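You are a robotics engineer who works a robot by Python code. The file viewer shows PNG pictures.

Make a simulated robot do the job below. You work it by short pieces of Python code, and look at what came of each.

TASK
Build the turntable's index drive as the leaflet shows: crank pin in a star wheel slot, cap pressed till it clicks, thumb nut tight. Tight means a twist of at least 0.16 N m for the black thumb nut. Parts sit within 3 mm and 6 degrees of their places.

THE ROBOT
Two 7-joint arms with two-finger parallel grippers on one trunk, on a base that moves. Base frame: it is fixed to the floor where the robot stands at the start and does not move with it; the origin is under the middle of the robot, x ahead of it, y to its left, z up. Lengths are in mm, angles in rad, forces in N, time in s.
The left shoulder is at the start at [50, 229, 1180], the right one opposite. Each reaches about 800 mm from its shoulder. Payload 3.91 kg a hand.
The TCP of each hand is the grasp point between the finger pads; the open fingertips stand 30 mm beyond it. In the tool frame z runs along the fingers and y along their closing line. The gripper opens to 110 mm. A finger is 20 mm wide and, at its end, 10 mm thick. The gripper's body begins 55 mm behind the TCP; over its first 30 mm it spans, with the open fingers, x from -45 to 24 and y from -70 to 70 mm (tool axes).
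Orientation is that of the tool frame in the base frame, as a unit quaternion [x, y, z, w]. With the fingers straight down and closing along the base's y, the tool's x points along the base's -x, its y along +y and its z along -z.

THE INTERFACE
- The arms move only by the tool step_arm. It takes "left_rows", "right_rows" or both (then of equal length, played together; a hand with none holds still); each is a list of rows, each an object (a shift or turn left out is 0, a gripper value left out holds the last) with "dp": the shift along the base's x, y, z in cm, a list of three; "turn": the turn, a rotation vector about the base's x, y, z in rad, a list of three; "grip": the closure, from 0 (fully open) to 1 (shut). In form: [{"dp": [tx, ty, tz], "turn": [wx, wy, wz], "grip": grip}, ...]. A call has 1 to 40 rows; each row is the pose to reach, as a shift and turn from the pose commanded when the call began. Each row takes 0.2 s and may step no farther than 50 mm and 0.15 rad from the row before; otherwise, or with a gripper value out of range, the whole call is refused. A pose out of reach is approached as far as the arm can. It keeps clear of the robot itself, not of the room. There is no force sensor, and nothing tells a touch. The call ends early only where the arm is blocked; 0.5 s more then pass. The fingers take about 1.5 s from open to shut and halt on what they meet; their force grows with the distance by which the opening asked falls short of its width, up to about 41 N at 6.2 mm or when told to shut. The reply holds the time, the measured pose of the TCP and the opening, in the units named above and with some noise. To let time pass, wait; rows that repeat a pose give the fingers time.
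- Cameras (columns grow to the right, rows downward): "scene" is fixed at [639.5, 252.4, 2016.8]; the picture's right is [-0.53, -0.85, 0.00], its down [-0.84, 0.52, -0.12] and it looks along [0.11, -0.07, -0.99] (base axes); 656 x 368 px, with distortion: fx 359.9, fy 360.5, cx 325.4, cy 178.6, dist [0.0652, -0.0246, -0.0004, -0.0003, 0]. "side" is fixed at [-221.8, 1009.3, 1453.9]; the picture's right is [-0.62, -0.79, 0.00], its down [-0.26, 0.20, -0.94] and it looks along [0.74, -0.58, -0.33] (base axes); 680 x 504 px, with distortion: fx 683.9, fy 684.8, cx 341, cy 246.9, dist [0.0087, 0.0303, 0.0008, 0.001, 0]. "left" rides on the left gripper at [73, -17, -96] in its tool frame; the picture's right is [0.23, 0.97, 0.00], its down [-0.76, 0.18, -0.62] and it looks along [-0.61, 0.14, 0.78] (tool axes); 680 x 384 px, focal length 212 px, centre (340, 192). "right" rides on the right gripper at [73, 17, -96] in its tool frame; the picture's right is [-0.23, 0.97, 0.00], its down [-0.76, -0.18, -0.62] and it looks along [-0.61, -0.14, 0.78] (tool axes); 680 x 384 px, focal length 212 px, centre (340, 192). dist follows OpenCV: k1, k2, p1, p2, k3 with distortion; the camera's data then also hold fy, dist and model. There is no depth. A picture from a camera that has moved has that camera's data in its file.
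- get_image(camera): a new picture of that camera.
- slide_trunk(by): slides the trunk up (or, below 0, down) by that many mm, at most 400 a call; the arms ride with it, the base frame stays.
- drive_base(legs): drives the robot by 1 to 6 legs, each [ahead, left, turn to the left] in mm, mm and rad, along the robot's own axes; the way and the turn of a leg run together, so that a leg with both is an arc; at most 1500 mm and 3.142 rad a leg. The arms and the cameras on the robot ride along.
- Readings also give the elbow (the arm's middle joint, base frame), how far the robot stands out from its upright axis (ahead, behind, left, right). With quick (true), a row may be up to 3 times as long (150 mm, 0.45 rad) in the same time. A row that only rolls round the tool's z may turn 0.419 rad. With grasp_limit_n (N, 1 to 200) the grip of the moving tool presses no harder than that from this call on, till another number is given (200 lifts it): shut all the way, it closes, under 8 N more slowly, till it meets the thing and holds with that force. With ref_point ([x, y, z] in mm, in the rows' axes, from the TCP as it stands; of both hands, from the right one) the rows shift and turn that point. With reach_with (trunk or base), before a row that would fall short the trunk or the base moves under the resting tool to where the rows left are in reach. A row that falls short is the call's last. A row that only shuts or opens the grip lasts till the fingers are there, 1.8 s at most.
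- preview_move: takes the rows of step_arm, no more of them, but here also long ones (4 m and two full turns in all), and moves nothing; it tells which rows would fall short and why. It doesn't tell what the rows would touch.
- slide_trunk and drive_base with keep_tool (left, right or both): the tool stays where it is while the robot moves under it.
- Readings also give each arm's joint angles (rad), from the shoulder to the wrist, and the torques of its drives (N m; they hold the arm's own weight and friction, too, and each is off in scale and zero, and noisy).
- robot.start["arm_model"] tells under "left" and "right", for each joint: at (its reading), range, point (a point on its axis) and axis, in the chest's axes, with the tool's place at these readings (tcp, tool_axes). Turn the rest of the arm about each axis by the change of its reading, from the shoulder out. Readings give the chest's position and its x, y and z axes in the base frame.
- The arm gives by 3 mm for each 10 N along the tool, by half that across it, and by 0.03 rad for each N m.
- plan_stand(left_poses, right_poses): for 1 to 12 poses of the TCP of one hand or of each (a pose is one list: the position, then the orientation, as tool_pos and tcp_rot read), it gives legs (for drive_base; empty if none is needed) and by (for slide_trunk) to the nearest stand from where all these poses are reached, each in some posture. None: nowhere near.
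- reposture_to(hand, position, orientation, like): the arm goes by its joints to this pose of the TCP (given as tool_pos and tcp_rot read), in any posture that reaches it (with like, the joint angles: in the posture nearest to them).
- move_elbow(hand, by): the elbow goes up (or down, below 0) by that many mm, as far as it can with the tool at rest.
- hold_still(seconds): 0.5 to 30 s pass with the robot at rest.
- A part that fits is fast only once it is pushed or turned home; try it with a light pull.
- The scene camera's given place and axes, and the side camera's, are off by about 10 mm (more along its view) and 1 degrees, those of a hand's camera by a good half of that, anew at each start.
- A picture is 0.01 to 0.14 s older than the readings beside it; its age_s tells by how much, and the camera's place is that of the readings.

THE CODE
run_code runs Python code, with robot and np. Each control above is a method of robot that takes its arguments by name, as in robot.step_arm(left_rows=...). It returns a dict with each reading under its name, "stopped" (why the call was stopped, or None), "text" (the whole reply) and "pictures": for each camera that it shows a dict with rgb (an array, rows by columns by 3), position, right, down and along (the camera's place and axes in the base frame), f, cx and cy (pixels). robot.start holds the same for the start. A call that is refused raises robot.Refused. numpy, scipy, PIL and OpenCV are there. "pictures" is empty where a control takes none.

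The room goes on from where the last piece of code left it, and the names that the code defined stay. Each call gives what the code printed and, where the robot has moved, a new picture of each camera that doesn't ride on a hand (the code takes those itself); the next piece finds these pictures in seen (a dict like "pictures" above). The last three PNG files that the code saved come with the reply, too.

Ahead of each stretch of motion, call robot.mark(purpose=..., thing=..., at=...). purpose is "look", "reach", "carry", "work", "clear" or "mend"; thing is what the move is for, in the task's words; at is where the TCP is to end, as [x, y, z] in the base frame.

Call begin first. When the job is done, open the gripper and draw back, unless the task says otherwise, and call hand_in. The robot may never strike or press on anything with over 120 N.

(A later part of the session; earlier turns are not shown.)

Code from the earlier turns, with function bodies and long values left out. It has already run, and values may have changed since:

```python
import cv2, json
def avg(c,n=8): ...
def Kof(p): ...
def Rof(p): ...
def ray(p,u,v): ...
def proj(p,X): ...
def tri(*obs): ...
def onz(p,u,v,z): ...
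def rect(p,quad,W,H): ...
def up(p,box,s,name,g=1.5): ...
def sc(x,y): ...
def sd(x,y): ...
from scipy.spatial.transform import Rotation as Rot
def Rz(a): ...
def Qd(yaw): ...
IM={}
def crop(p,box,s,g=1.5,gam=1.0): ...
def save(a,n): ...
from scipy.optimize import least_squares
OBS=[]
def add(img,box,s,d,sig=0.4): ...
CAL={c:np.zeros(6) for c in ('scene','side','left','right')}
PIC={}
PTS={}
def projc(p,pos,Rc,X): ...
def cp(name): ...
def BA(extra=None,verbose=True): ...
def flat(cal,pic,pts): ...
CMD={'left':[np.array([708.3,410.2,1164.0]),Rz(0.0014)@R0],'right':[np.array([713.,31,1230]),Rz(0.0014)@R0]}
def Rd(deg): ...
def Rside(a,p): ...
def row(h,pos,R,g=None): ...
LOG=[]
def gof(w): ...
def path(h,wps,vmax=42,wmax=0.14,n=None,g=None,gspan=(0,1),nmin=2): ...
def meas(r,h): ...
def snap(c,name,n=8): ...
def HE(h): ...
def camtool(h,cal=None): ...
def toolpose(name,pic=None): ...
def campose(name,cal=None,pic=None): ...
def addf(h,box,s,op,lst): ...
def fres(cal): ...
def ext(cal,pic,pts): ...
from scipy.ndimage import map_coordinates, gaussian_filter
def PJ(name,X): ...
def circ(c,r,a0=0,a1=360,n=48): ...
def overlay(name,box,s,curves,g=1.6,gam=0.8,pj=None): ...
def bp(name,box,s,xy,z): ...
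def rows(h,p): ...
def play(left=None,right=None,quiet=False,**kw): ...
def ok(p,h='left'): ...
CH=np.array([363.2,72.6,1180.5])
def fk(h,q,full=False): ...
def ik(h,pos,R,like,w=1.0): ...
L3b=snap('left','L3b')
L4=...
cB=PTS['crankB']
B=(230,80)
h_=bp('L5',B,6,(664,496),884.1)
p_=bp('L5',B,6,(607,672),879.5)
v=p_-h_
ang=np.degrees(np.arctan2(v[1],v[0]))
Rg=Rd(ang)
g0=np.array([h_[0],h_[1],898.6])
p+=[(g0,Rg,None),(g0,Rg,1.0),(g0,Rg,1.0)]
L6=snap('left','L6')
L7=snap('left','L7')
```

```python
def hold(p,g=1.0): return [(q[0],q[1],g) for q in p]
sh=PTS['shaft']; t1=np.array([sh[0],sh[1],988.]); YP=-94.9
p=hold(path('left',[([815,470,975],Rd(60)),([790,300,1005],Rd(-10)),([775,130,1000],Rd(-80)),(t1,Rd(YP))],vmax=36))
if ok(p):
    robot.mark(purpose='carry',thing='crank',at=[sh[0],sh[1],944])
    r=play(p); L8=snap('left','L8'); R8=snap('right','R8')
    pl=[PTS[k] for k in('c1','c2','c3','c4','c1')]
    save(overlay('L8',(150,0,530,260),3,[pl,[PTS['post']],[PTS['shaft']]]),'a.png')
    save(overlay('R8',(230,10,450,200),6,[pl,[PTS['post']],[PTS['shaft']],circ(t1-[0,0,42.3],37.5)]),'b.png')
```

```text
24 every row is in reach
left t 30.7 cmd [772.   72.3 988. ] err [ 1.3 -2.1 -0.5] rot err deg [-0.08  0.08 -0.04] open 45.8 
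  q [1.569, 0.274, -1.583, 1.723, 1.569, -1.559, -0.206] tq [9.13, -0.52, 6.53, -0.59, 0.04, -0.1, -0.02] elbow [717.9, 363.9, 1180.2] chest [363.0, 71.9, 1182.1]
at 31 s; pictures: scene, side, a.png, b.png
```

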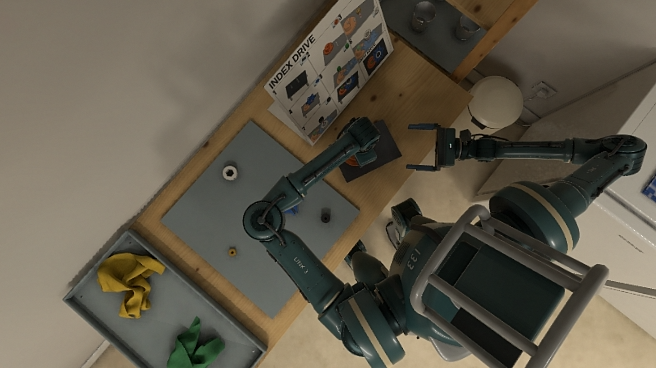

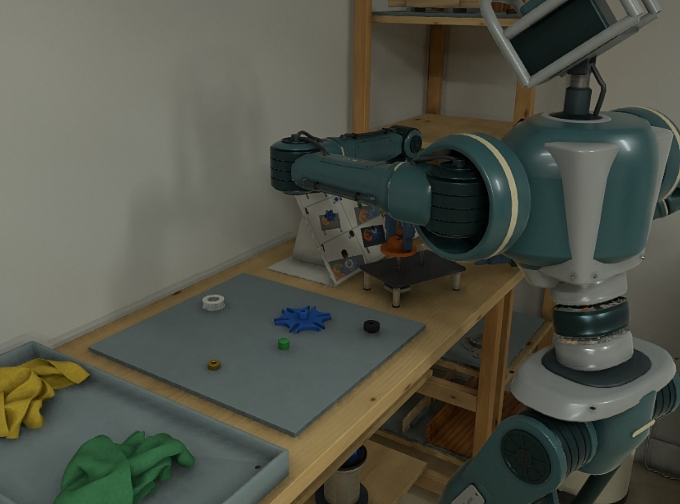

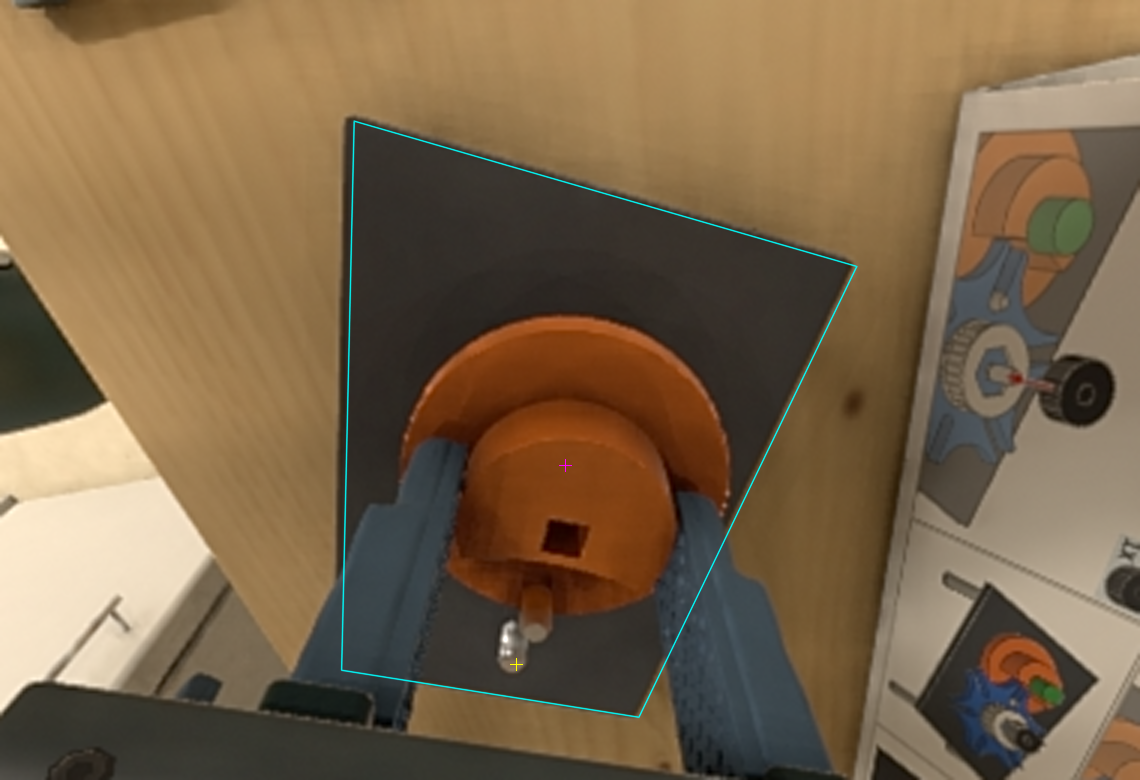

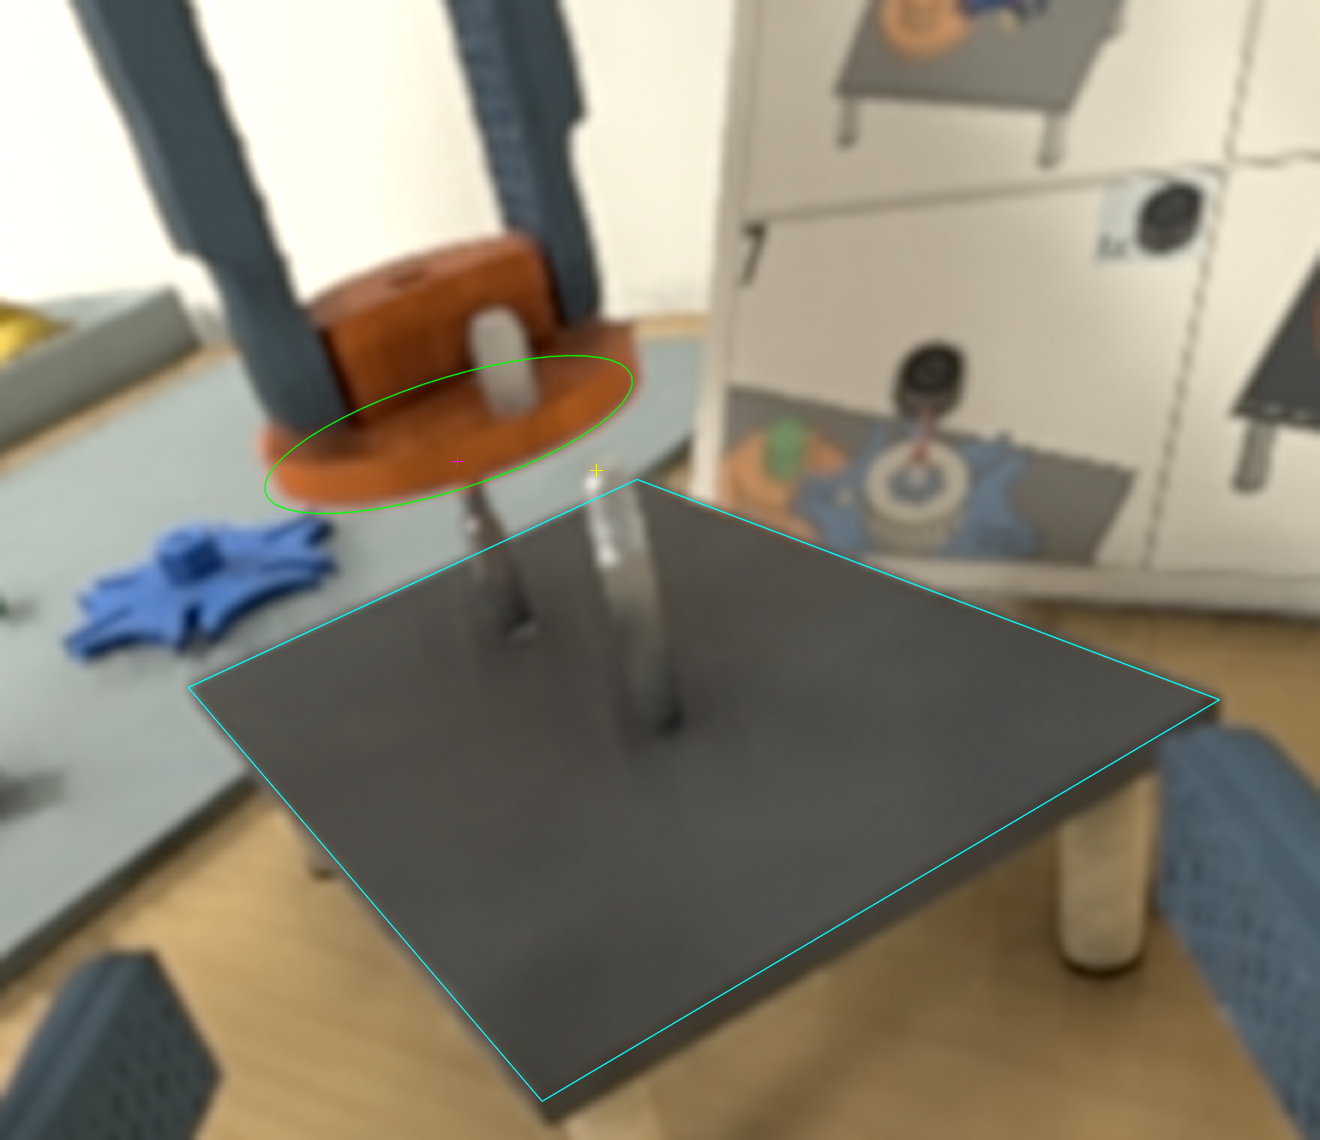

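```python
def edge_at(img,p,n,w=3.0,sign=0):
    t=np.arange(-w-1.5,w+1.51,0.25); tt=np.array([-n[1],n[0]])
    prof=np.mean([map_coordinates(img,[p[1]+t*n[1]+o*tt[1],p[0]+t*n[0]+o*tt[0]],order=1,mode='nearest') for o in(-1,0,1)],0)
    g=np.gradient(prof,t); g=g*sign if sign else np.abs(g)
    m=np.abs(t)<=w; i=np.argmax(np.where(m,g,-1e9))
    if g[i]<=0: return None,0
    k=np.abs(t-t[i])<=1.5; ww=np.clip(g[k]-0.25*g[i],0,None)
    return p+n*(ww*t[k]).sum()/ww.sum(), g[i]
PL=np.array([769.3,32.6,901.6,np.radians(-94.9),188.2,127.3,6.0,-39.8,23.8,37.8,47.4])  # cx cy z heading L W thick shaft_u post_u shaft_h post_h
def plpt(PL,u,v,w=0):
    e=np.array([np.cos(PL[3]),np.sin(PL[3]),0]); f=np.array([-e[1],e[0],0]); return PL[:3]+u*e+v*f+[0,0,w]
CORN={'c1':(-1,1),'c2':(-1,-1),'c3':(1,-1),'c4':(1,1)}; EDG=[('c1','c2'),('c2','c3'),('c3','c4'),('c4','c1')]
def corner(PL,k,low=0): return plpt(PL,CORN[k][0]*PL[4]/2,CORN[k][1]*PL[5]/2,-PL[6]*low)
EOBS={}
def plate_edges(name,w=3.0,show=None):
    p=IM[name]; f=p['flt']; img=f[...,0].astype(float); pos,_=campose(name); out=[]; H,W=img.shape
    for a,b in EDG:
        A,B_=corner(PL,a),corner(PL,b); mid=(A+B_)/2; o=mid-PL[:3]; o/=np.linalg.norm(o); low=int((pos-mid)@o>0)
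        A,B_=corner(PL,a,low),corner(PL,b,low); es=[]
        for s in np.linspace(.05,.95,36):
            X=A+(B_-A)*s
            if ((X-pos)@campose(name)[1][2])<20: continue
            uv=PJ(name,[X,X+(B_-A)*.01,X+o]); d_=uv[1]-uv[0]; n=np.array([-d_[1],d_[0]])/np.linalg.norm(d_)
            if n@(uv[2]-uv[0])<0: n=-n
            if not(5<uv[0][0]<W-6 and 5<uv[0][1]<H-6): continue
            e,g=edge_at(img,uv[0],n,w,1)
            if e is None or g<8: continue
            ci=f[int(round(e[1]-3*n[1])).__index__() if 0<=round(e[1]-3*n[1])<H else 0,int(np.clip(round(e[0]-3*n[0]),0,W-1))]; co=f[int(np.clip(round(e[1]+3*n[1]),0,H-1)),int(np.clip(round(e[0]+3*n[0]),0,W-1))]
            if ci.max()<80 and abs(ci[0]-ci[2])<0.22*ci.max()+1 and ci[0]>=ci[2]-2 and co[0]>1.45*ci[0] and co[1]>0.6*co[0] and co[0]>1.25*co[2]: es.append(e)
        if len(es)>=4: out.append((a,b,low,np.array(es)))
    EOBS[name]=out; return out
def edge_res(name,PL,pos,Rc):
    r=[]
    for a,b,low,es in EOBS[name]:
        n=np.cross(corner(PL,a,low)-pos,corner(PL,b,low)-pos); n=Rc@n
        p=IM[name]; x=cv2.undistortPoints(es[:,None].astype(float),Kof(p),np.array(p.get('dist',np.zeros(5)),float))[:,0]
        r.append((x@n[:2]+n[2])/np.hypot(*n[:2])*p['f'])
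    return r
for nm in ['L1','L3b','L4','L8','R1','R2','R8','S0']:
    if nm=='R8': PIC['R8']=PIC['R2'].copy()
    plate_edges(nm); print(nm,[(a+b,low,len(es),np.round(np.median(r),2),np.round(np.std(r),2)) for (a,b,low,es),r in zip(EOBS[nm],edge_res(nm,PL,*campose(nm)))])
save(crop(L8,(305,160,365,230),15,2.0,.8),'a.png')
D8=snap('side','D8',12); save(crop(D8,(370,215,440,280),15,2.2,.8),'b.png')
```

```text
L1 [('c1c2', 1, 24, np.float64(0.09), np.float64(0.15)), ('c2c3', 1, 20, np.float64(0.03), np.float64(0.2)), ('c3c4', 0, 9, np.float64(0.26), np.float64(0.04)), ('c4c1', 0, 36, np.float64(0.51), np.float64(0.08))]
L3b [('c1c2', 1, 23, np.float64(0.17), np.float64(0.22)), ('c4c1', 0, 28, np.float64(0.26), np.float64(0.11))]
L4 [('c1c2', 0, 36, np.float64(0.13), np.float64(0.05)), ('c2c3', 0, 19, np.float64(1.04), np.float64(0.3)), ('c4c1', 0, 13, np.float64(0.25), np.float64(0.15))]
L8 [('c1c2', 1, 30, np.float64(0.37), np.float64(0.24)), ('c2c3', 0, 20, np.float64(2.94), np.float64(0.18)), ('c3c4', 0, 28, np.float64(0.23), np.float64(0.07)), ('c4c1', 0, 15, np.float64(-1.02), np.float64(0.12))]
R1 [('c1c2', 0, 36, np.float64(-0.17), np.float64(0.09)), ('c2c3', 1, 36, np.float64(0.08), np.float64(0.34)), ('c3c4', 0, 36, np.float64(0.08), np.float64(0.1)), ('c4c1', 0, 36, np.float64(0.31), np.float64(0.12))]
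R2 [('c2c3', 1, 24, np.float64(0.66), np.float64(0.53)), ('c3c4', 1, 5, np.float64(0.07), np.float64(0.06)), ('c4c1', 0, 23, np.float64(0.16), np.float64(0.1))]
R8 [('c2c3', 1, 25, np.float64(0.64), np.float64(0.34)), ('c3c4', 1, 9, np.float64(0.29), np.float64(0.09)), ('c4c1', 0, 24, np.float64(0.02), np.float64(0.16))]
S0 [('c1c2', 1, 36, np.float64(-0.07), np.float64(0.09)), ('c2c3', 1, 36, np.float64(0.0), np.float64(0.07)), ('c3c4', 0, 36, np.float64(0.26), np.float64(0.06)), ('c4c1', 0, 36, np.float64(0.65), np.float64(0.44))]
at 31 s; pictures: a.png, b.png
```

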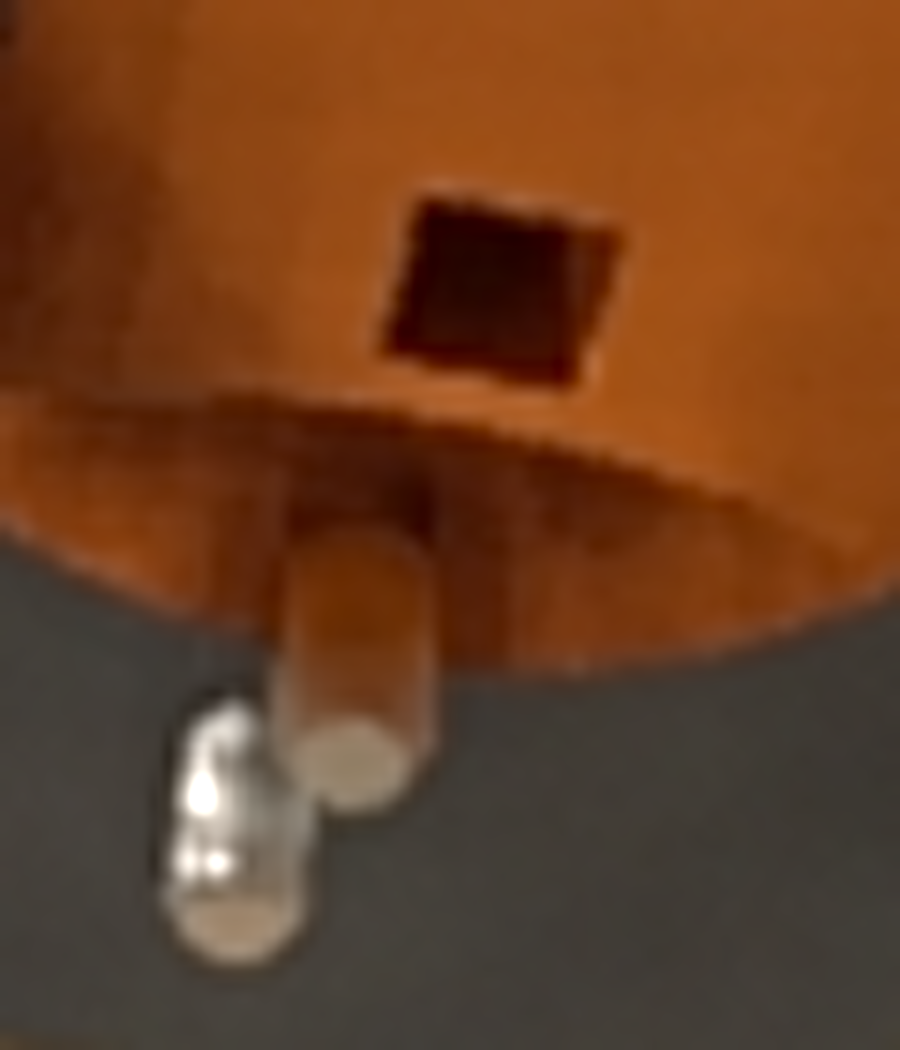

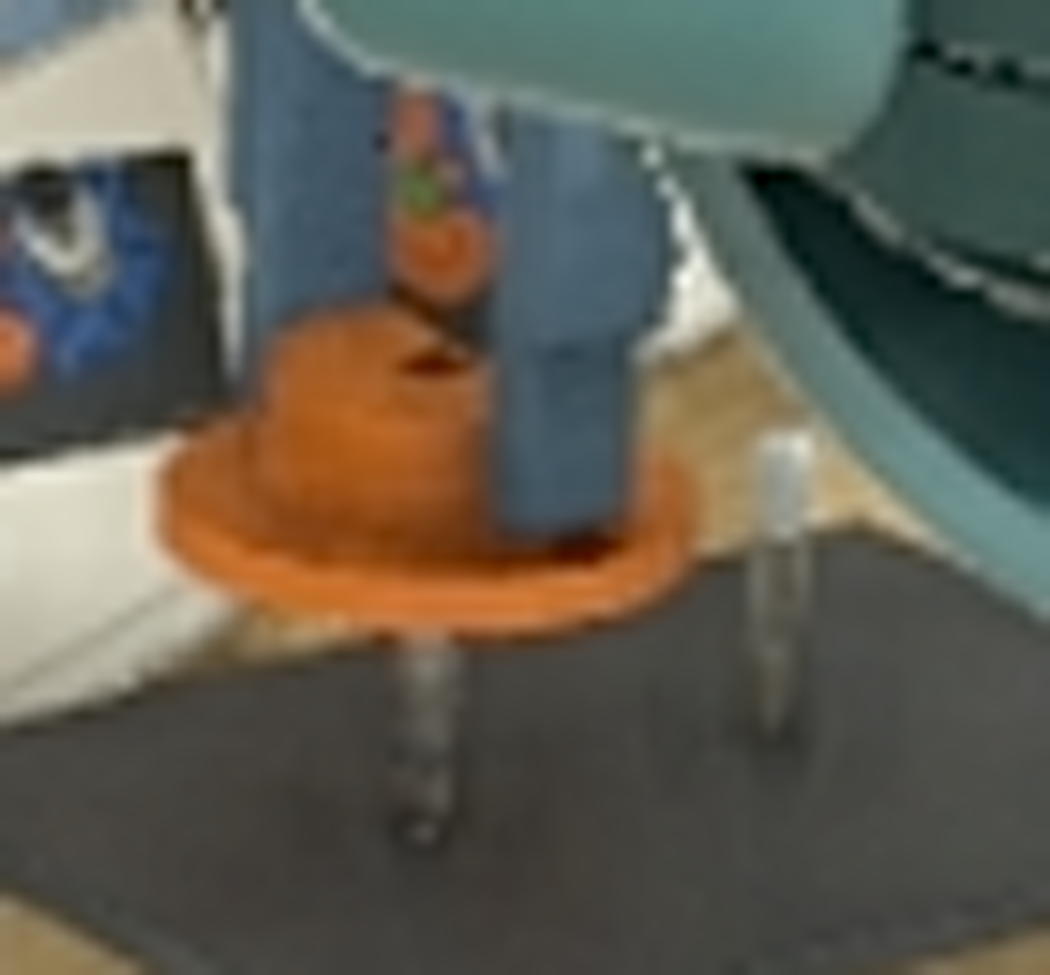

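```python
def plpts(PL):
    dct={k:corner(PL,k) for k in CORN}; dct['shaft']=plpt(PL,PL[7],0,PL[9]); dct['post']=plpt(PL,PL[8],0,PL[10]); return dct
PSIG=np.array([.7,.7,.7,.0025,.0025,.0025])
def BA2(extra=None,verbose=True,show=()):
    global PL
    pn=set(plpts(PL))
    names=sorted({o[1] for o in OBS if o[1] not in pn and sum(1 for q in OBS if q[1]==o[1])>1})
    imgs=sorted({i for i in [o[0] for o in OBS]+list(EOBS) if IM[i]['cam'] in('left','right')}); cams=list(CAL)
    for n in names:
        if n not in PTS: PTS[n]=tri(*[(cp(o[0]),(o[2],o[3])) for o in OBS if o[1]==n])[0]
    x0=np.concatenate([CAL[c] for c in cams]+[PIC.get(i,np.zeros(6)) for i in imgs]+[PTS[n] for n in names]+[PL])
    by={i:[] for i in EOBS}
    for o in OBS:
        if o[1] in names or o[1] in pn: by.setdefault(o[0],[]).append(o)
    def un(x):
        cal={c:x[6*i:6*i+6] for i,c in enumerate(cams)}; k=24
        pic={c:x[k+6*i:k+6*i+6] for i,c in enumerate(imgs)}; k+=6*len(imgs)
        pts={c:x[k+3*i:k+3*i+3] for i,c in enumerate(names)}
        return cal,pic,pts,x[-len(PL):]
    def res(x):
        cal,pic,pts,pl=un(x); r=[]; pts.update(plpts(pl))
        for im,os in by.items():
            pos,Rc=campose(im,cal[IM[im]['cam']],pic.get(im,np.zeros(6)))
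            if os:
                uv=projc(IM[im],pos,Rc,np.array([pts[o[1]] for o in os]))
                r.append(((uv-np.array([o[2:4] for o in os]))/np.array([o[4]*(2 if o[1] in CORN else 1) for o in os])[:,None]).ravel())
            if im in EOBS:
                for e in edge_res(im,pl,pos,Rc): r.append(e/(0.12*np.sqrt(len(e))*(1 if IM[im]['cam']=='left' else 2)))
        for c in cams: r.append(cal[c]/(np.array([8,8,18,.012,.012,.012]) if c in('scene','side') else np.array([4,4,4,.007,.007,.007])))
        for i in imgs: r.append(pic[i]/PSIG)
        if extra: r.append(extra(cal,pic,pts))
        return np.concatenate(r)
    s=least_squares(res,x0,x_scale='jac',loss='soft_l1',f_scale=2.0,max_nfev=12)
    cal,pic,pts,PL=un(s.x); CAL.update(cal); PIC.update(pic); PTS.update(pts); PTS.update(plpts(PL))
    sd=np.sqrt(np.diag(np.linalg.inv(s.jac.T@s.jac))); cs,ps,ts,pls=un(sd)
    if verbose:
        print('left cal',cal['left'][:3].round(1),np.degrees(cal['left'][3:]).round(2)); print('PL',PL.round(2),np.degrees(PL[3]).round(2),pls.round(2))
        for n in ['shaft','post']+list(show): print(n,PTS[n].round(2))
        for im,os in by.items():
            e=(projc(IM[im],*campose(im),np.array([PTS[o[1]] for o in os]))-np.array([o[2:4] for o in os])) if os else np.zeros((1,2))
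            print(im,'rms',np.sqrt((e**2).mean()).round(2),[(o[1],q.round(1).tolist()) for o,q in zip(os,e) if np.abs(q).max()>2*o[4]], PIC.get(im,np.zeros(6))[:3].round(1),np.degrees(PIC.get(im,np.zeros(6))[3:]).round(2),[float(np.round(np.median(r),2)) for r in edge_res(im,PL,*campose(im))] if im in EOBS else '')
add('L8',(305,160),15,dict(h8=(503,292),p8=(354,765),post=(236,927)),0.2)
add('L8',(150,0),3,dict(k1=(853,402)),0.6)
add('R8',(230,10),6,dict(h8=(408,276),p8=(494,318)),0.6)
add('D0',(370,215),15,dict(h8=(440,362)),0.4)
add('L5',(230,80),6,dict(crankB=(664,496),pinB=(607,672)),0.25)
add('L6',(260,90),4,dict(crankB=(315,357),pinB=(274,482)),0.6)
def ext8(cal,pic,pts):
    t,R=toolpose('L8',pic['L8']); t6,R6=toolpose('L6',pic['L6'])
    a=R.T@(pts['h8']-t); b=R6.T@(pts['crankB']-t6); a2=R.T@(pts['p8']-t); b2=R6.T@(pts['pinB']-t6)
    return np.concatenate([ext(cal,pic,pts),[(a[2]-b[2])/.2,a[1]/.25,(a2[2]-b2[2])/.2,(pts['crankB'][2]-pts['crank'][2])/.2]])
import time; t0=time.time(); BA2(ext8,show=['h8','p8','crankB']); print(time.time()-t0)
t,R=toolpose('L8'); print('bore in tool',R.T@(PTS['h8']-t),'bore - shaft',PTS['h8']-PTS['shaft']); v=PTS['p8']-PTS['h8']; print(np.degrees(np.arctan2(v[1],v[0])))
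```

```text
left cal [ 0.7 -4.3  0.4] [-0.29  0.39 -0.48]
PL [768.83  32.97 901.98  -1.66 187.83 128.01   6.65 -39.57  23.96  37.63
  47.16] -95.02 [0.4  0.36 0.51 0.   0.45 0.29 0.45 0.21 0.35 0.37 0.38]
shaft [772.29  72.39 939.62]
post [766.74   9.1  949.14]
h8 [773.32  73.2  971.85]
p8 [770.79  40.91 967.39]
crankB [826.19 514.83 884.11]
L1 rms 0.47 [('c1', [1.3, 0.3]), ('c2', [-1.4, 0.2])] [ 0.1 -0.4 -0.1] [0.07 0.07 0.03] [0.02, -0.05, -0.03, 0.01]
L3b rms 0.19 [] [-0.1  0.4  0.3] [-0.11  0.03  0.03] [0.05, 0.04]
L4 rms 0.28 [('c2', [0.8, 0.2])] [-0.3 -0.1  0.2] [ 0.14  0.14 -0.07] [0.02, -0.0, 0.05]
L8 rms 0.18 [] [ 1.2 -0.3 -0.7] [-0.04 -0.07  0.05] [0.0, 0.07, -0.02, 0.04]
R1 rms 0.26 [] [ 0.1  1.1 -0.3] [0.1  0.02 0.1 ] [-0.12, -0.15, 0.1, 0.03]
R2 rms 0.45 [('c3', [-1.6, -0.2])] [-0.6 -0.3  0. ] [-0.02  0.09  0.08] [-0.14, 0.02, -0.1]
R8 rms 0.31 [] [-0.9 -0.   0. ] [ 0.03 -0.03  0.06] [0.09, -0.05, -0.07]
S0 rms 0.34 [('shaft', [0.4, -0.9]), ('post', [0.5, -1.5])] [0. 0. 0.] [0. 0. 0.] [-0.04, 0.04, 0.22, 0.32]
D0 rms 0.24 [] [0. 0. 0.] [0. 0. 0.] 
L2 rms 0.3 [] [-0.1  0.8  0.3] [ 0.03  0.05 -0.03] 
L3 rms 0.16 [] [-0.5  0.1 -0.1] [0.   0.01 0.02] 
L5 rms 0.04 [] [ 0.5 -1.  -0.6] [-0.03 -0.01 -0.  ] 
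L6 rms 0.2 [] [ 0.8 -0.2  0.9] [-0.   -0.01 -0.  ] 
15.418170690536499
bore in tool [ 1.20743796 -0.02582895 15.43507828] bore - shaft [ 1.02456392  0.8081434  32.23653885]
-94.46929277266679
at 31 s; pictures: none, as the robot has not moved
```

```python
tx=CMD['left'][0].copy(); tx[:2]-=(PTS['h8']-PTS['shaft'])[:2]; Rp=Rd(-95.4)
def at(z): return np.array([tx[0],tx[1],z])
p=[(at(987),Rp,1.0),(at(984),Rp,1.0),(at(980),Rp,1.0),(at(976),Rp,1.0),(at(972),Rp,1.0),(at(968),Rp,1.0)]
r=play(p); L9=snap('left','L9',4); R9=snap('right','R9',4); PIC['R9']=PIC['R8'].copy()
def locate(name,w=3.0):
    """pose of the hand in one picture from the plate's edges"""
    for it in range(2):
        plate_edges(name,w)
        def f(x):
            pos,Rc=campose(name,None,x)
            return np.concatenate([e/(0.12*np.sqrt(len(e))) for e in edge_res(name,PL,pos,Rc)]+[x/(PSIG*[2,2,3,1,1,1])])
        s=least_squares(f,PIC.get(name,np.zeros(6)),loss='soft_l1',f_scale=1.0); PIC[name]=s.x
    sd=np.sqrt(np.diag(np.linalg.inv(s.jac.T@s.jac)))
    print(name,'dev',s.x[:3].round(2),np.degrees(s.x[3:]).round(2),'sd',sd[:3].round(2),[(a+b,len(e),float(np.round(np.median(r),2))) for (a,b,_,e),r in zip(EOBS[name],edge_res(name,PL,*campose(name)))])
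    del EOBS[name]
locate('L9',5)
save(np.hstack([crop(L8,(260,90,420,250),4,1.5,.8),crop(L9,(260,90,420,250),4,1.5,.8)]),'a.png')
s_=PTS['shaft']
save(overlay('R9',(250,40,380,150),9,[circ([s_[0],s_[1],924],37.5),circ([s_[0],s_[1],952],23)]),'b.png')
```

```text
left t 32.2 cmd [771.   71.5 968. ] err [-1.  -0.6  2.1] rot err deg [-0.01 -0.16  0.13] open 45.8 
  q [1.539, 0.279, -1.604, 1.735, 1.532, -1.532, -0.204] tq [7.59, -0.7, 6.09, -0.16, 0.36, -0.06, -0.03] elbow [716.2, 367.7, 1173.2] chest [363.3, 72.0, 1182.1]
L9 dev [0.16 1.74 1.88] [-0.02 -0.09  0.12] sd [0.27 0.13 0.18] [('c1c2', 33, -0.04), ('c2c3', 24, 0.0), ('c3c4', 30, -0.08), ('c4c1', 17, 0.02)]
at 32 s; pictures: scene, side, a.png, b.png
```

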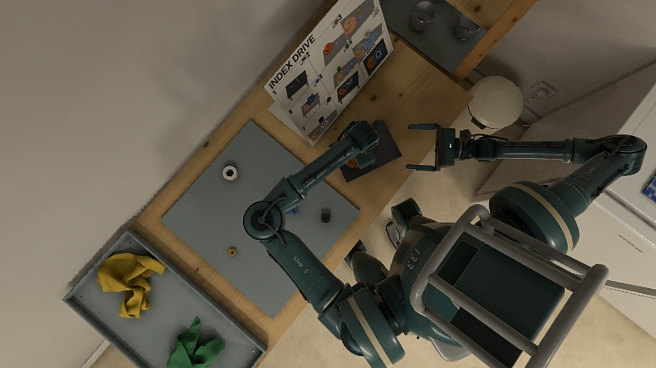

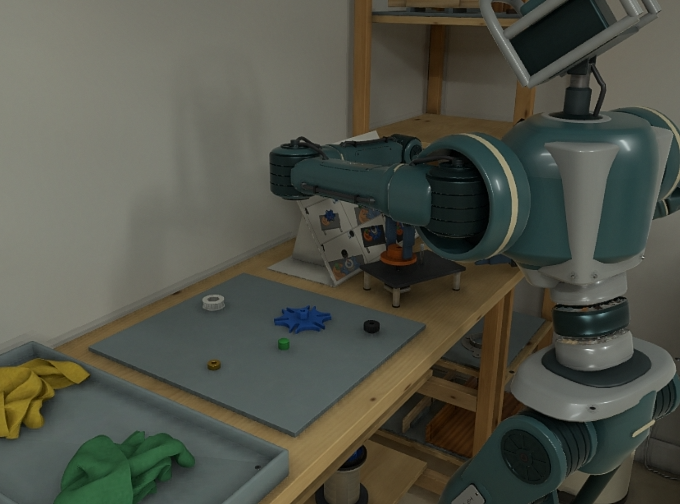

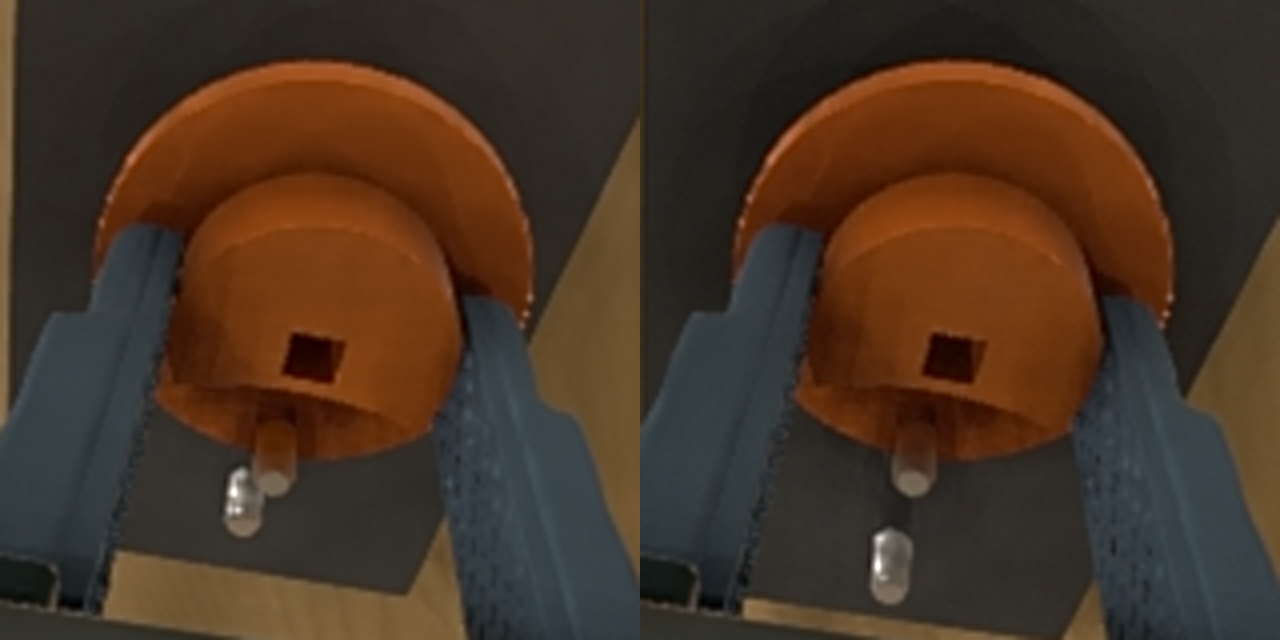

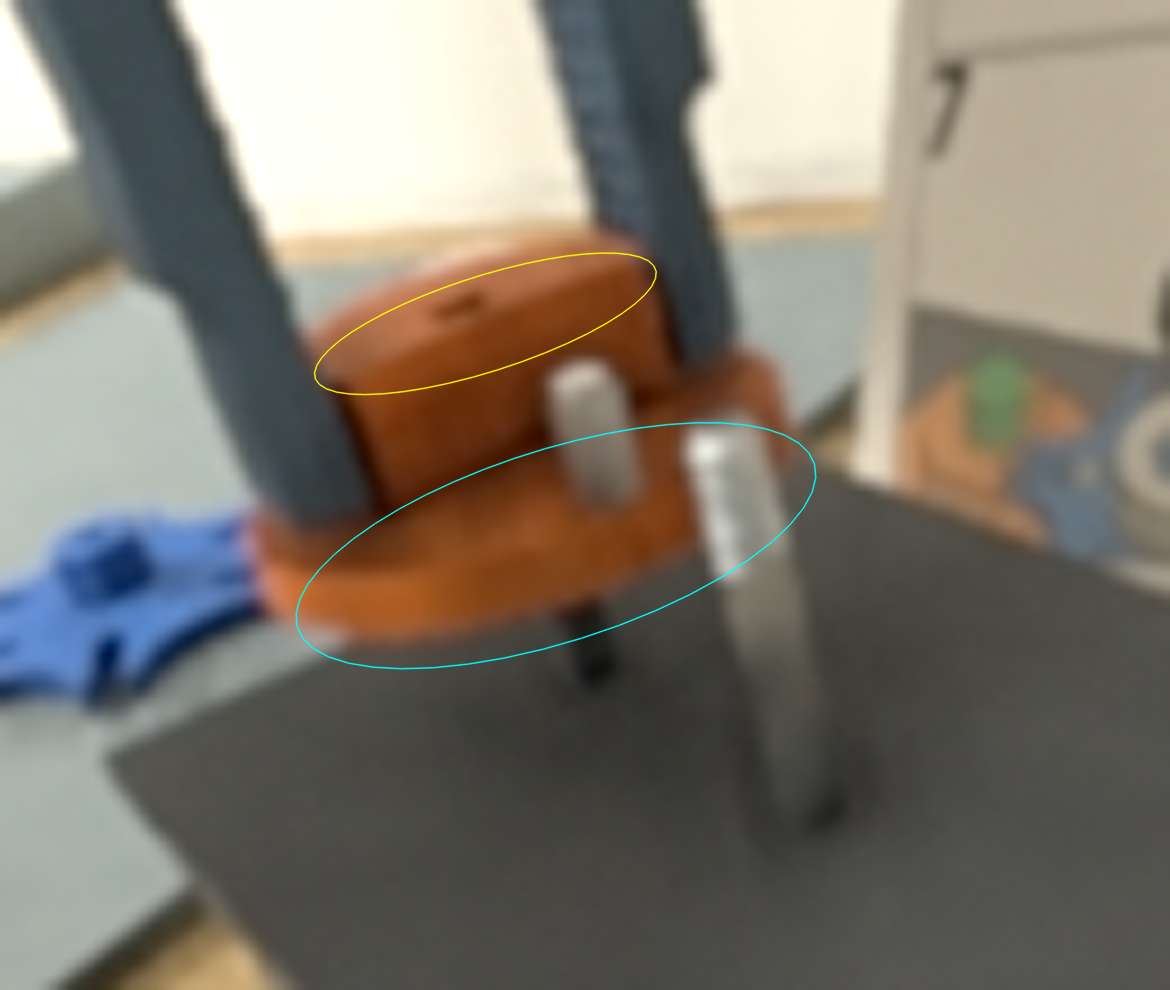

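```python
for nm,i in (('L8',-2),('L9',-1)):
    rd,cm=LOG[i]; q=np.array(rd['left_joint angles']); pf,Rf=fk('left',q)
    print(nm,'fk-cmd',(pf-cm['left'][0]).round(1),'chest',rd['chest position'],'cam-derived',(IM[nm]['position']-cm['left'][1]@HE('left')-cm['left'][0]).round(1),'vis',PIC[nm][:3].round(1))
L9b=snap('left','L9b',4); locate('L9b',5)
def sqr(c,a,z,s=8.):
    return np.array([[c[0]+s/np.sqrt(2)*np.cos(a+np.pi/4+k*np.pi/2),c[1]+s/np.sqrt(2)*np.sin(a+np.pi/4+k*np.pi/2),z] for k in range(5)])
s_=PTS['shaft']
a=overlay('L4',(340,45,376,81),18,[sqr(s_,PL[3],928),sqr(s_,PL[3],902),circ(s_,2.2),circ(s_-[0,0,1],3.2)],2.2,.7)
b=crop(L4,(340,45,376,81),18,2.2,.7)
save(np.hstack([a,b]),'a.png')
save(np.vstack([overlay('L3b',(25,48,90,78),18,[sqr(s_,PL[3],928),sqr(s_,PL[3],902),circ(s_,2.2),circ(s_-[0,0,1],3.2)],2.2,.7),crop(L3b,(25,48,90,78),18,2.2,.7)]),'b.png')
```

```text
L8 fk-cmd [ 0.9 -2.1 -2. ] chest [363.0, 71.9, 1182.1] cam-derived [ 1.3 -2.4 -0.8] vis [ 1.2 -0.3 -0.7]
L9 fk-cmd [-0.3 -0.4  0.6] chest [363.3, 72.0, 1182.1] cam-derived [-1.  -0.5  0.7] vis [0.2 1.7 1.9]
L9b dev [0.11 1.73 1.86] [-0.02 -0.13  0.12] sd [0.31 0.13 0.18] [('c1c2', 33, -0.03), ('c2c3', 23, 0.07), ('c3c4', 29, -0.11), ('c4c1', 15, 0.04)]
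at 32 s; pictures: a.png, b.png
```

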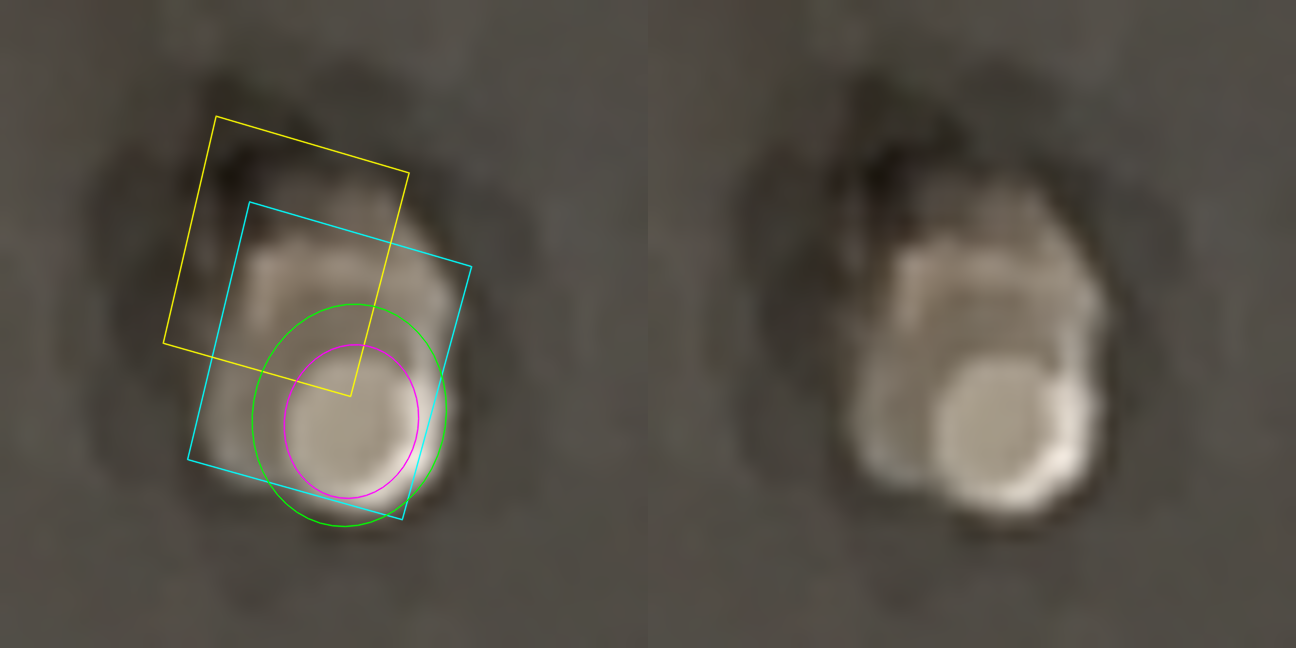

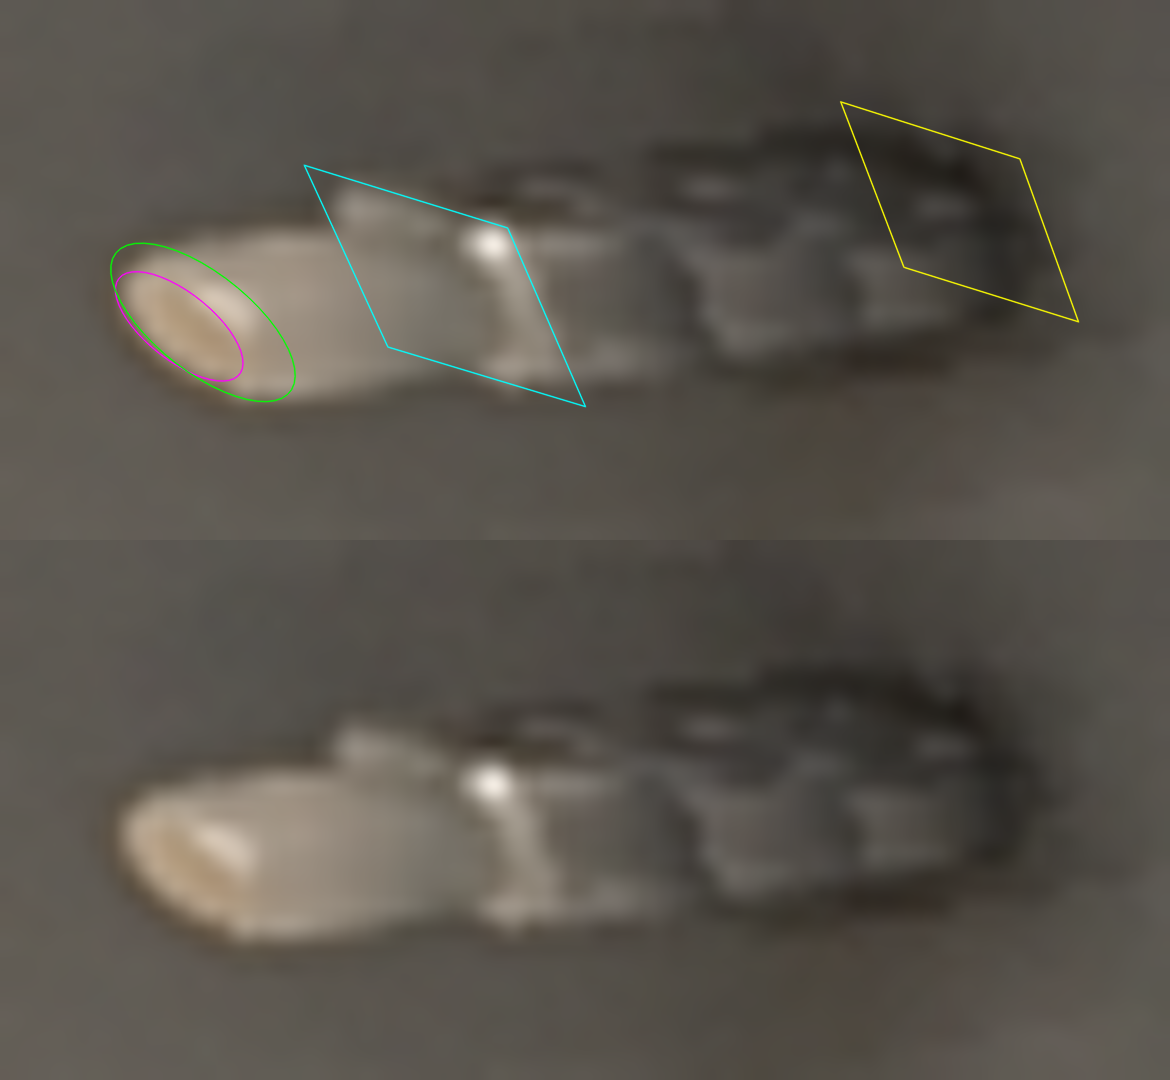

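```python
for rd,cm in LOG:
    q=np.array(rd['left_joint angles']); pf,Rf=fk('left',q); ch=np.array(rd['chest position'])
    print(rd['time'],cm['left'][0].round(0),'fk-cmd',(pf-cm['left'][0]).round(1),'chest-CH',(ch-CH).round(1),'sum',(pf-cm['left'][0]+ch-CH).round(1),'read',(np.array(rd['left_tool_pos'])-cm['left'][0]).round(1),np.degrees(Rot.from_matrix(Rf@cm['left'][1].T).as_rotvec()).round(2), 'Rfk',(fk('right',np.array(rd['right_joint angles']))[0]-cm['right'][0]+ch-CH).round(1))
t,R=toolpose('L9'); print('bore',t+R@np.array([1.2,0,15.4])-PTS['shaft'])
```

```text
7.5 [867. 526. 945.] fk-cmd [-0.   1.2 -0.7] chest-CH [-0.2  0.   0. ] sum [-0.2  1.2 -0.7] read [ 0.6  2.9 -0.1] [ 0.06  0.22 -0.26] Rfk [-0.7 -0.4  0.1]
9.9 [860. 522. 900.] fk-cmd [ 0.1  0.5 -2.7] chest-CH [1.2 0.2 1.4] sum [ 1.3  0.7 -1.3] read [-0.4  0.7 -1.1] [ 0.12  0.1  -0.01] Rfk [0.7 0.1 0.8]
11.7 [ 795.  510. 1020.] fk-cmd [ 2.   0.3 -1.7] chest-CH [ 0.5 -0.6 -0.1] sum [ 2.5 -0.3 -1.8] read [ 1.2 -0.8 -1.9] [ 0.18 -0.23  0.18] Rfk [ 0.3 -1.3  0.4]
19.6 [777. 130. 990.] fk-cmd [ 0.5 -0.5  3.8] chest-CH [ 1.3  0.2 -3.4] sum [ 1.8 -0.3  0.4] read [ 0.2 -0.8  0.1] [ 0.14  0.15 -0.09] Rfk [ 1.2 -0.4  0.4]
22.4 [827. 514. 925.] fk-cmd [ 0.9  0.  -2.8] chest-CH [-0.2 -0.6  1.9] sum [ 0.7 -0.6 -0.9] read [ 1.   0.1 -0.3] [ 0.13  0.15 -0.25] Rfk [-0.2 -1.2  0.8]
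24.4 [826. 516. 899.] fk-cmd [ 1.4  0.7 -0.2] chest-CH [-0.1 -0.6  1.9] sum [1.3 0.1 1.7] read [1.7 0.4 0.3] [ 0.16 -0.09 -0.06] Rfk [-0.1 -1.2  0.8]
25.5 [826. 516. 929.] fk-cmd [-0.   0.7 -1.2] chest-CH [-0.2 -0.6  1.9] sum [-0.2  0.1  0.7] read [-1.7  1.9  1. ] [ 0.18  0.   -0.06] Rfk [-0.2 -1.2  0.8]
30.7 [772.  72. 988.] fk-cmd [ 0.9 -2.1 -2. ] chest-CH [-0.2 -0.7  1.6] sum [ 0.7 -2.8 -0.4] read [ 1.3 -2.1 -0.5] [ 0.02  0.11 -0.02] Rfk [-0.  -0.9  1.7]
32.2 [771.  72. 968.] fk-cmd [-0.3 -0.4  0.6] chest-CH [ 0.1 -0.6  1.6] sum [-0.2 -1.   2.2] read [-1.  -0.6  2.1] [-0.12 -0.12  0.12] Rfk [ 0.3 -0.8  1.7]
bore [-1.01990771  2.05819935 14.86737473]
at 32 s; pictures: none, as the robot has not moved
```

```python
tx=CMD['left'][0].copy(); tx[:2]+=[0.8,-1.7]
p=[(at(969),Rp,1.0),(at(968),Rp,1.0),(at(965),Rp,1.0),(at(962),Rp,1.0)]
r=play(p); L10=snap('left','L10',4); R10=snap('right','R10',4); PIC['R10']=PIC['R8'].copy()
locate('L10',5); t,R=toolpose('L10'); print('bore',t+R@np.array([1.2,0,15.4])-PTS['shaft'])
zb=t[2]-15.4
save(np.hstack([crop(L8,(260,90,420,250),4,1.5,.8),crop(L10,(260,90,420,250),4,1.5,.8)]),'a.png')
save(overlay('R10',(250,40,380,150),9,[circ([s_[0],s_[1],zb-27.5],37.5),circ([s_[0],s_[1],zb],23)]),'b.png')
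```

```text
left t 33.3 cmd [771.8  69.8 962. ] err [ 0.2  0.9 -0.3] rot err deg [ 0.08 -0.08  0.05] open 45.8 
  q [1.525, 0.272, -1.614, 1.723, 1.52, -1.524, -0.211] tq [8.11, -0.57, 6.74, -0.74, 0.21, 0.0, -0.08] elbow [718.6, 365.7, 1166.9] chest [363.1, 72.0, 1182.1]
L10 dev [0.74 2.63 0.39] [-0.27  0.29  0.08] sd [0.46 0.2  0.18] [('c1c2', 33, -0.02), ('c2c3', 24, 0.1), ('c3c4', 4, -0.13), ('c4c1', 18, 0.09)]
bore [0.24974034 1.18095163 7.37175772]
at 33 s; pictures: scene, side, a.png, b.png
```

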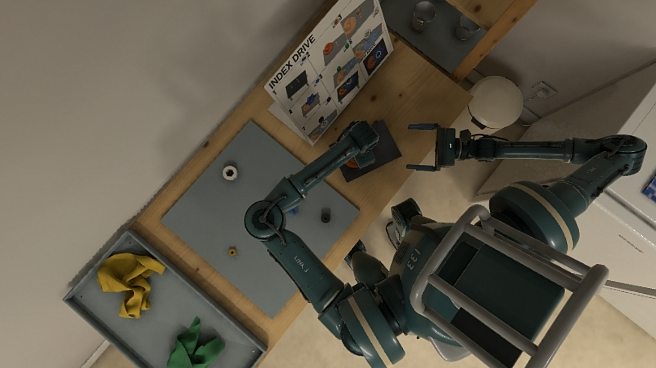

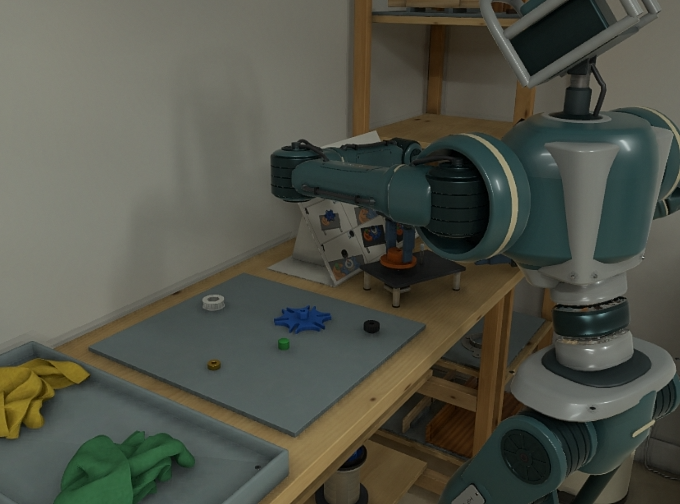

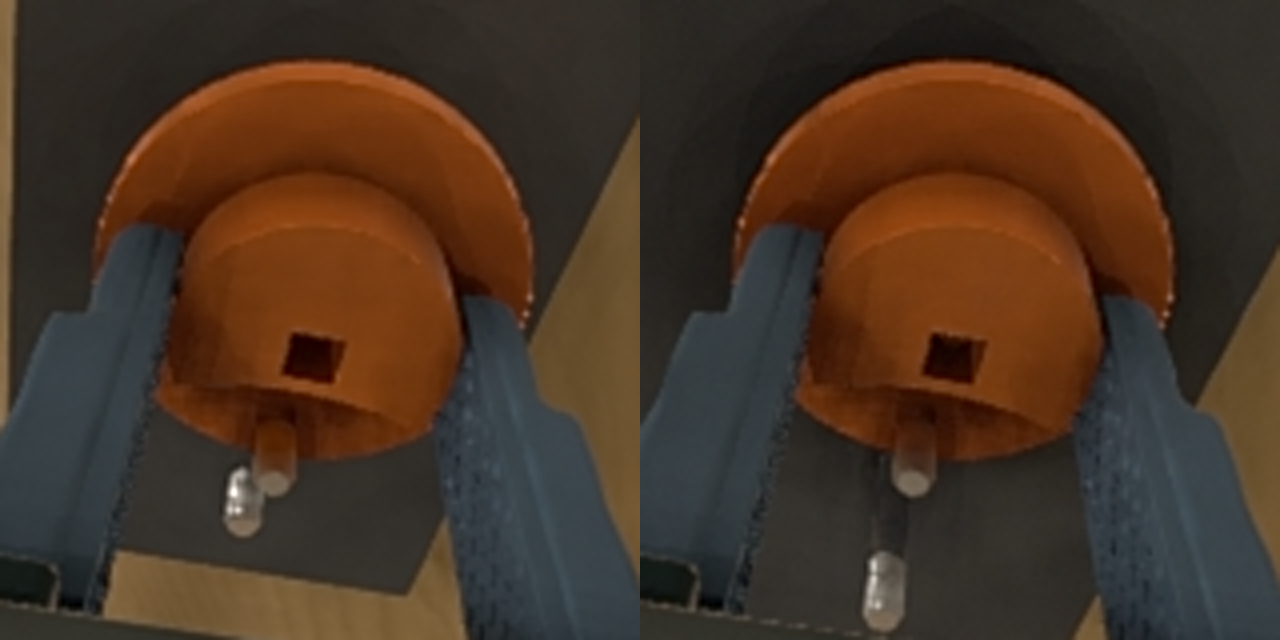

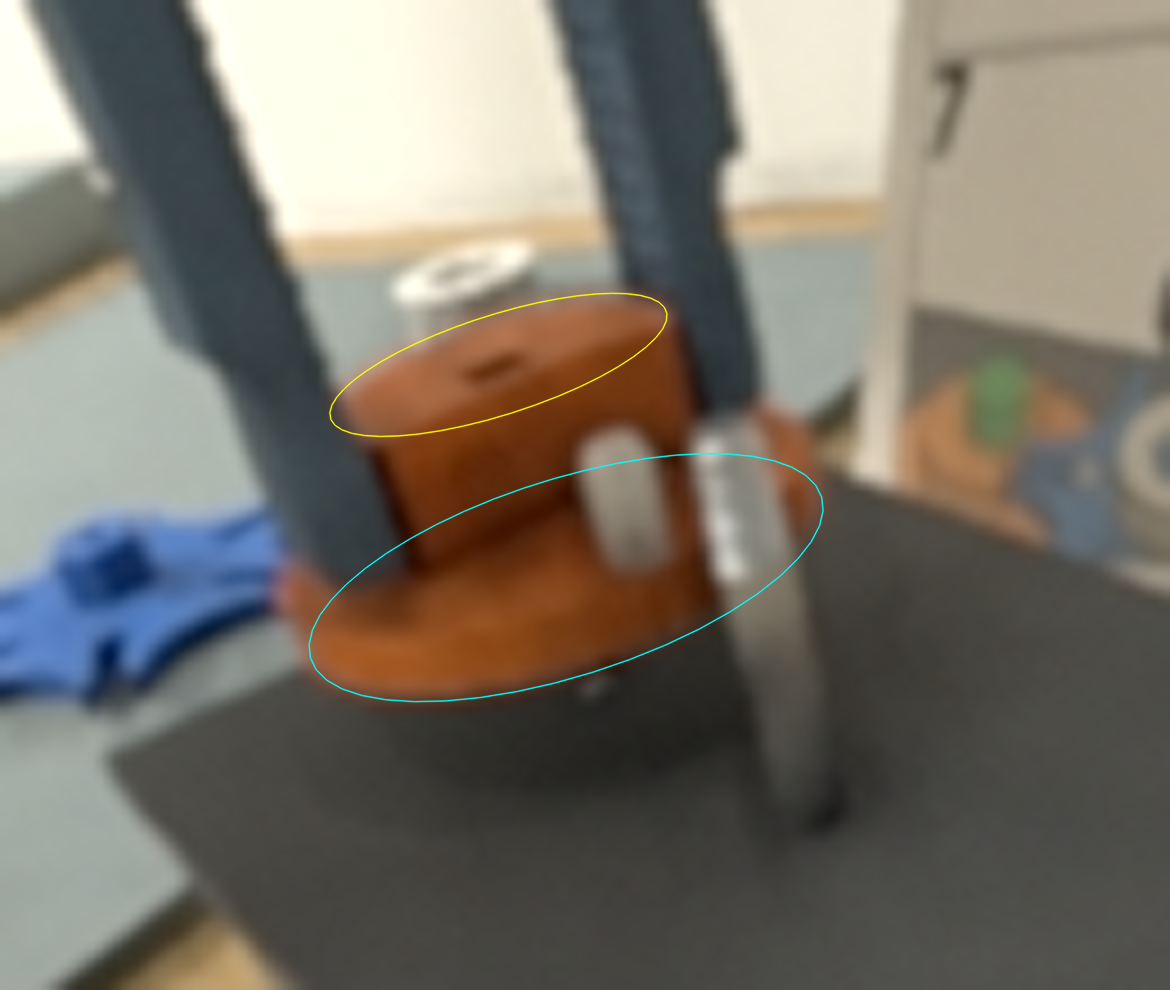

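```python
p=[(at(z),Rp,1.0) for z in (958,952,947,944.3)]
r=play(p); L11=snap('left','L11',4); R11=snap('right','R11',4); PIC['R11']=PIC['R8'].copy()
locate('L11',5); t,R=toolpose('L11'); print('bore top',t+R@np.array([1.2,0,15.4]))
save(overlay('R11',(250,50,380,160),9,[circ([s_[0],s_[1],902],37.5),circ([s_[0],s_[1],929.7],23)]),'a.png')
print(PTS['brass'])
if t[2]-15.4<931.5:
    robot.mark(purpose='clear',thing='crank',at=at(990).tolist())
    r=play([(at(944.3),Rp,gof(64))])
    L12=snap('left','L12',8)
    save(crop(L12,(240,80,440,260),6,1.6,.8),'b.png')
```

```text
left t 34.5 cmd [771.8  69.8 944.3] err [-0.2  1.   0.3] rot err deg [0.09 0.24 0.13] open 45.8 
  q [1.494, 0.269, -1.634, 1.709, 1.489, -1.501, -0.216] tq [8.16, -0.7, 6.84, -0.87, -0.32, 0.33, -0.01] elbow [715.6, 364.4, 1156.3] chest [362.7, 72.2, 1182.1]
L11 dev [0.75 2.33 0.45] [0.03 0.02 0.21] sd [0.19 0.12 0.15] [('c1c2', 32, -0.09), ('c2c3', 21, 0.01), ('c4c1', 15, -0.01)]
bore top [772.62175643  73.35459267 929.35443618]
[714.26164537 539.20260337 866.67252373]
left t 35.0 cmd [771.8  69.8 944.3] err [ 2.6 -0.2 -0.7] rot err deg [-0.07  0.25  0.13] open 63.7 
  q [1.494, 0.267, -1.634, 1.705, 1.487, -1.499, -0.218] tq [8.46, -1.1, 6.37, -0.35, -0.04, -0.08, -0.04] elbow [716.7, 362.7, 1156.2] chest [363.1, 71.9, 1182.0]
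at 35 s; pictures: scene, side, a.png, b.png
```

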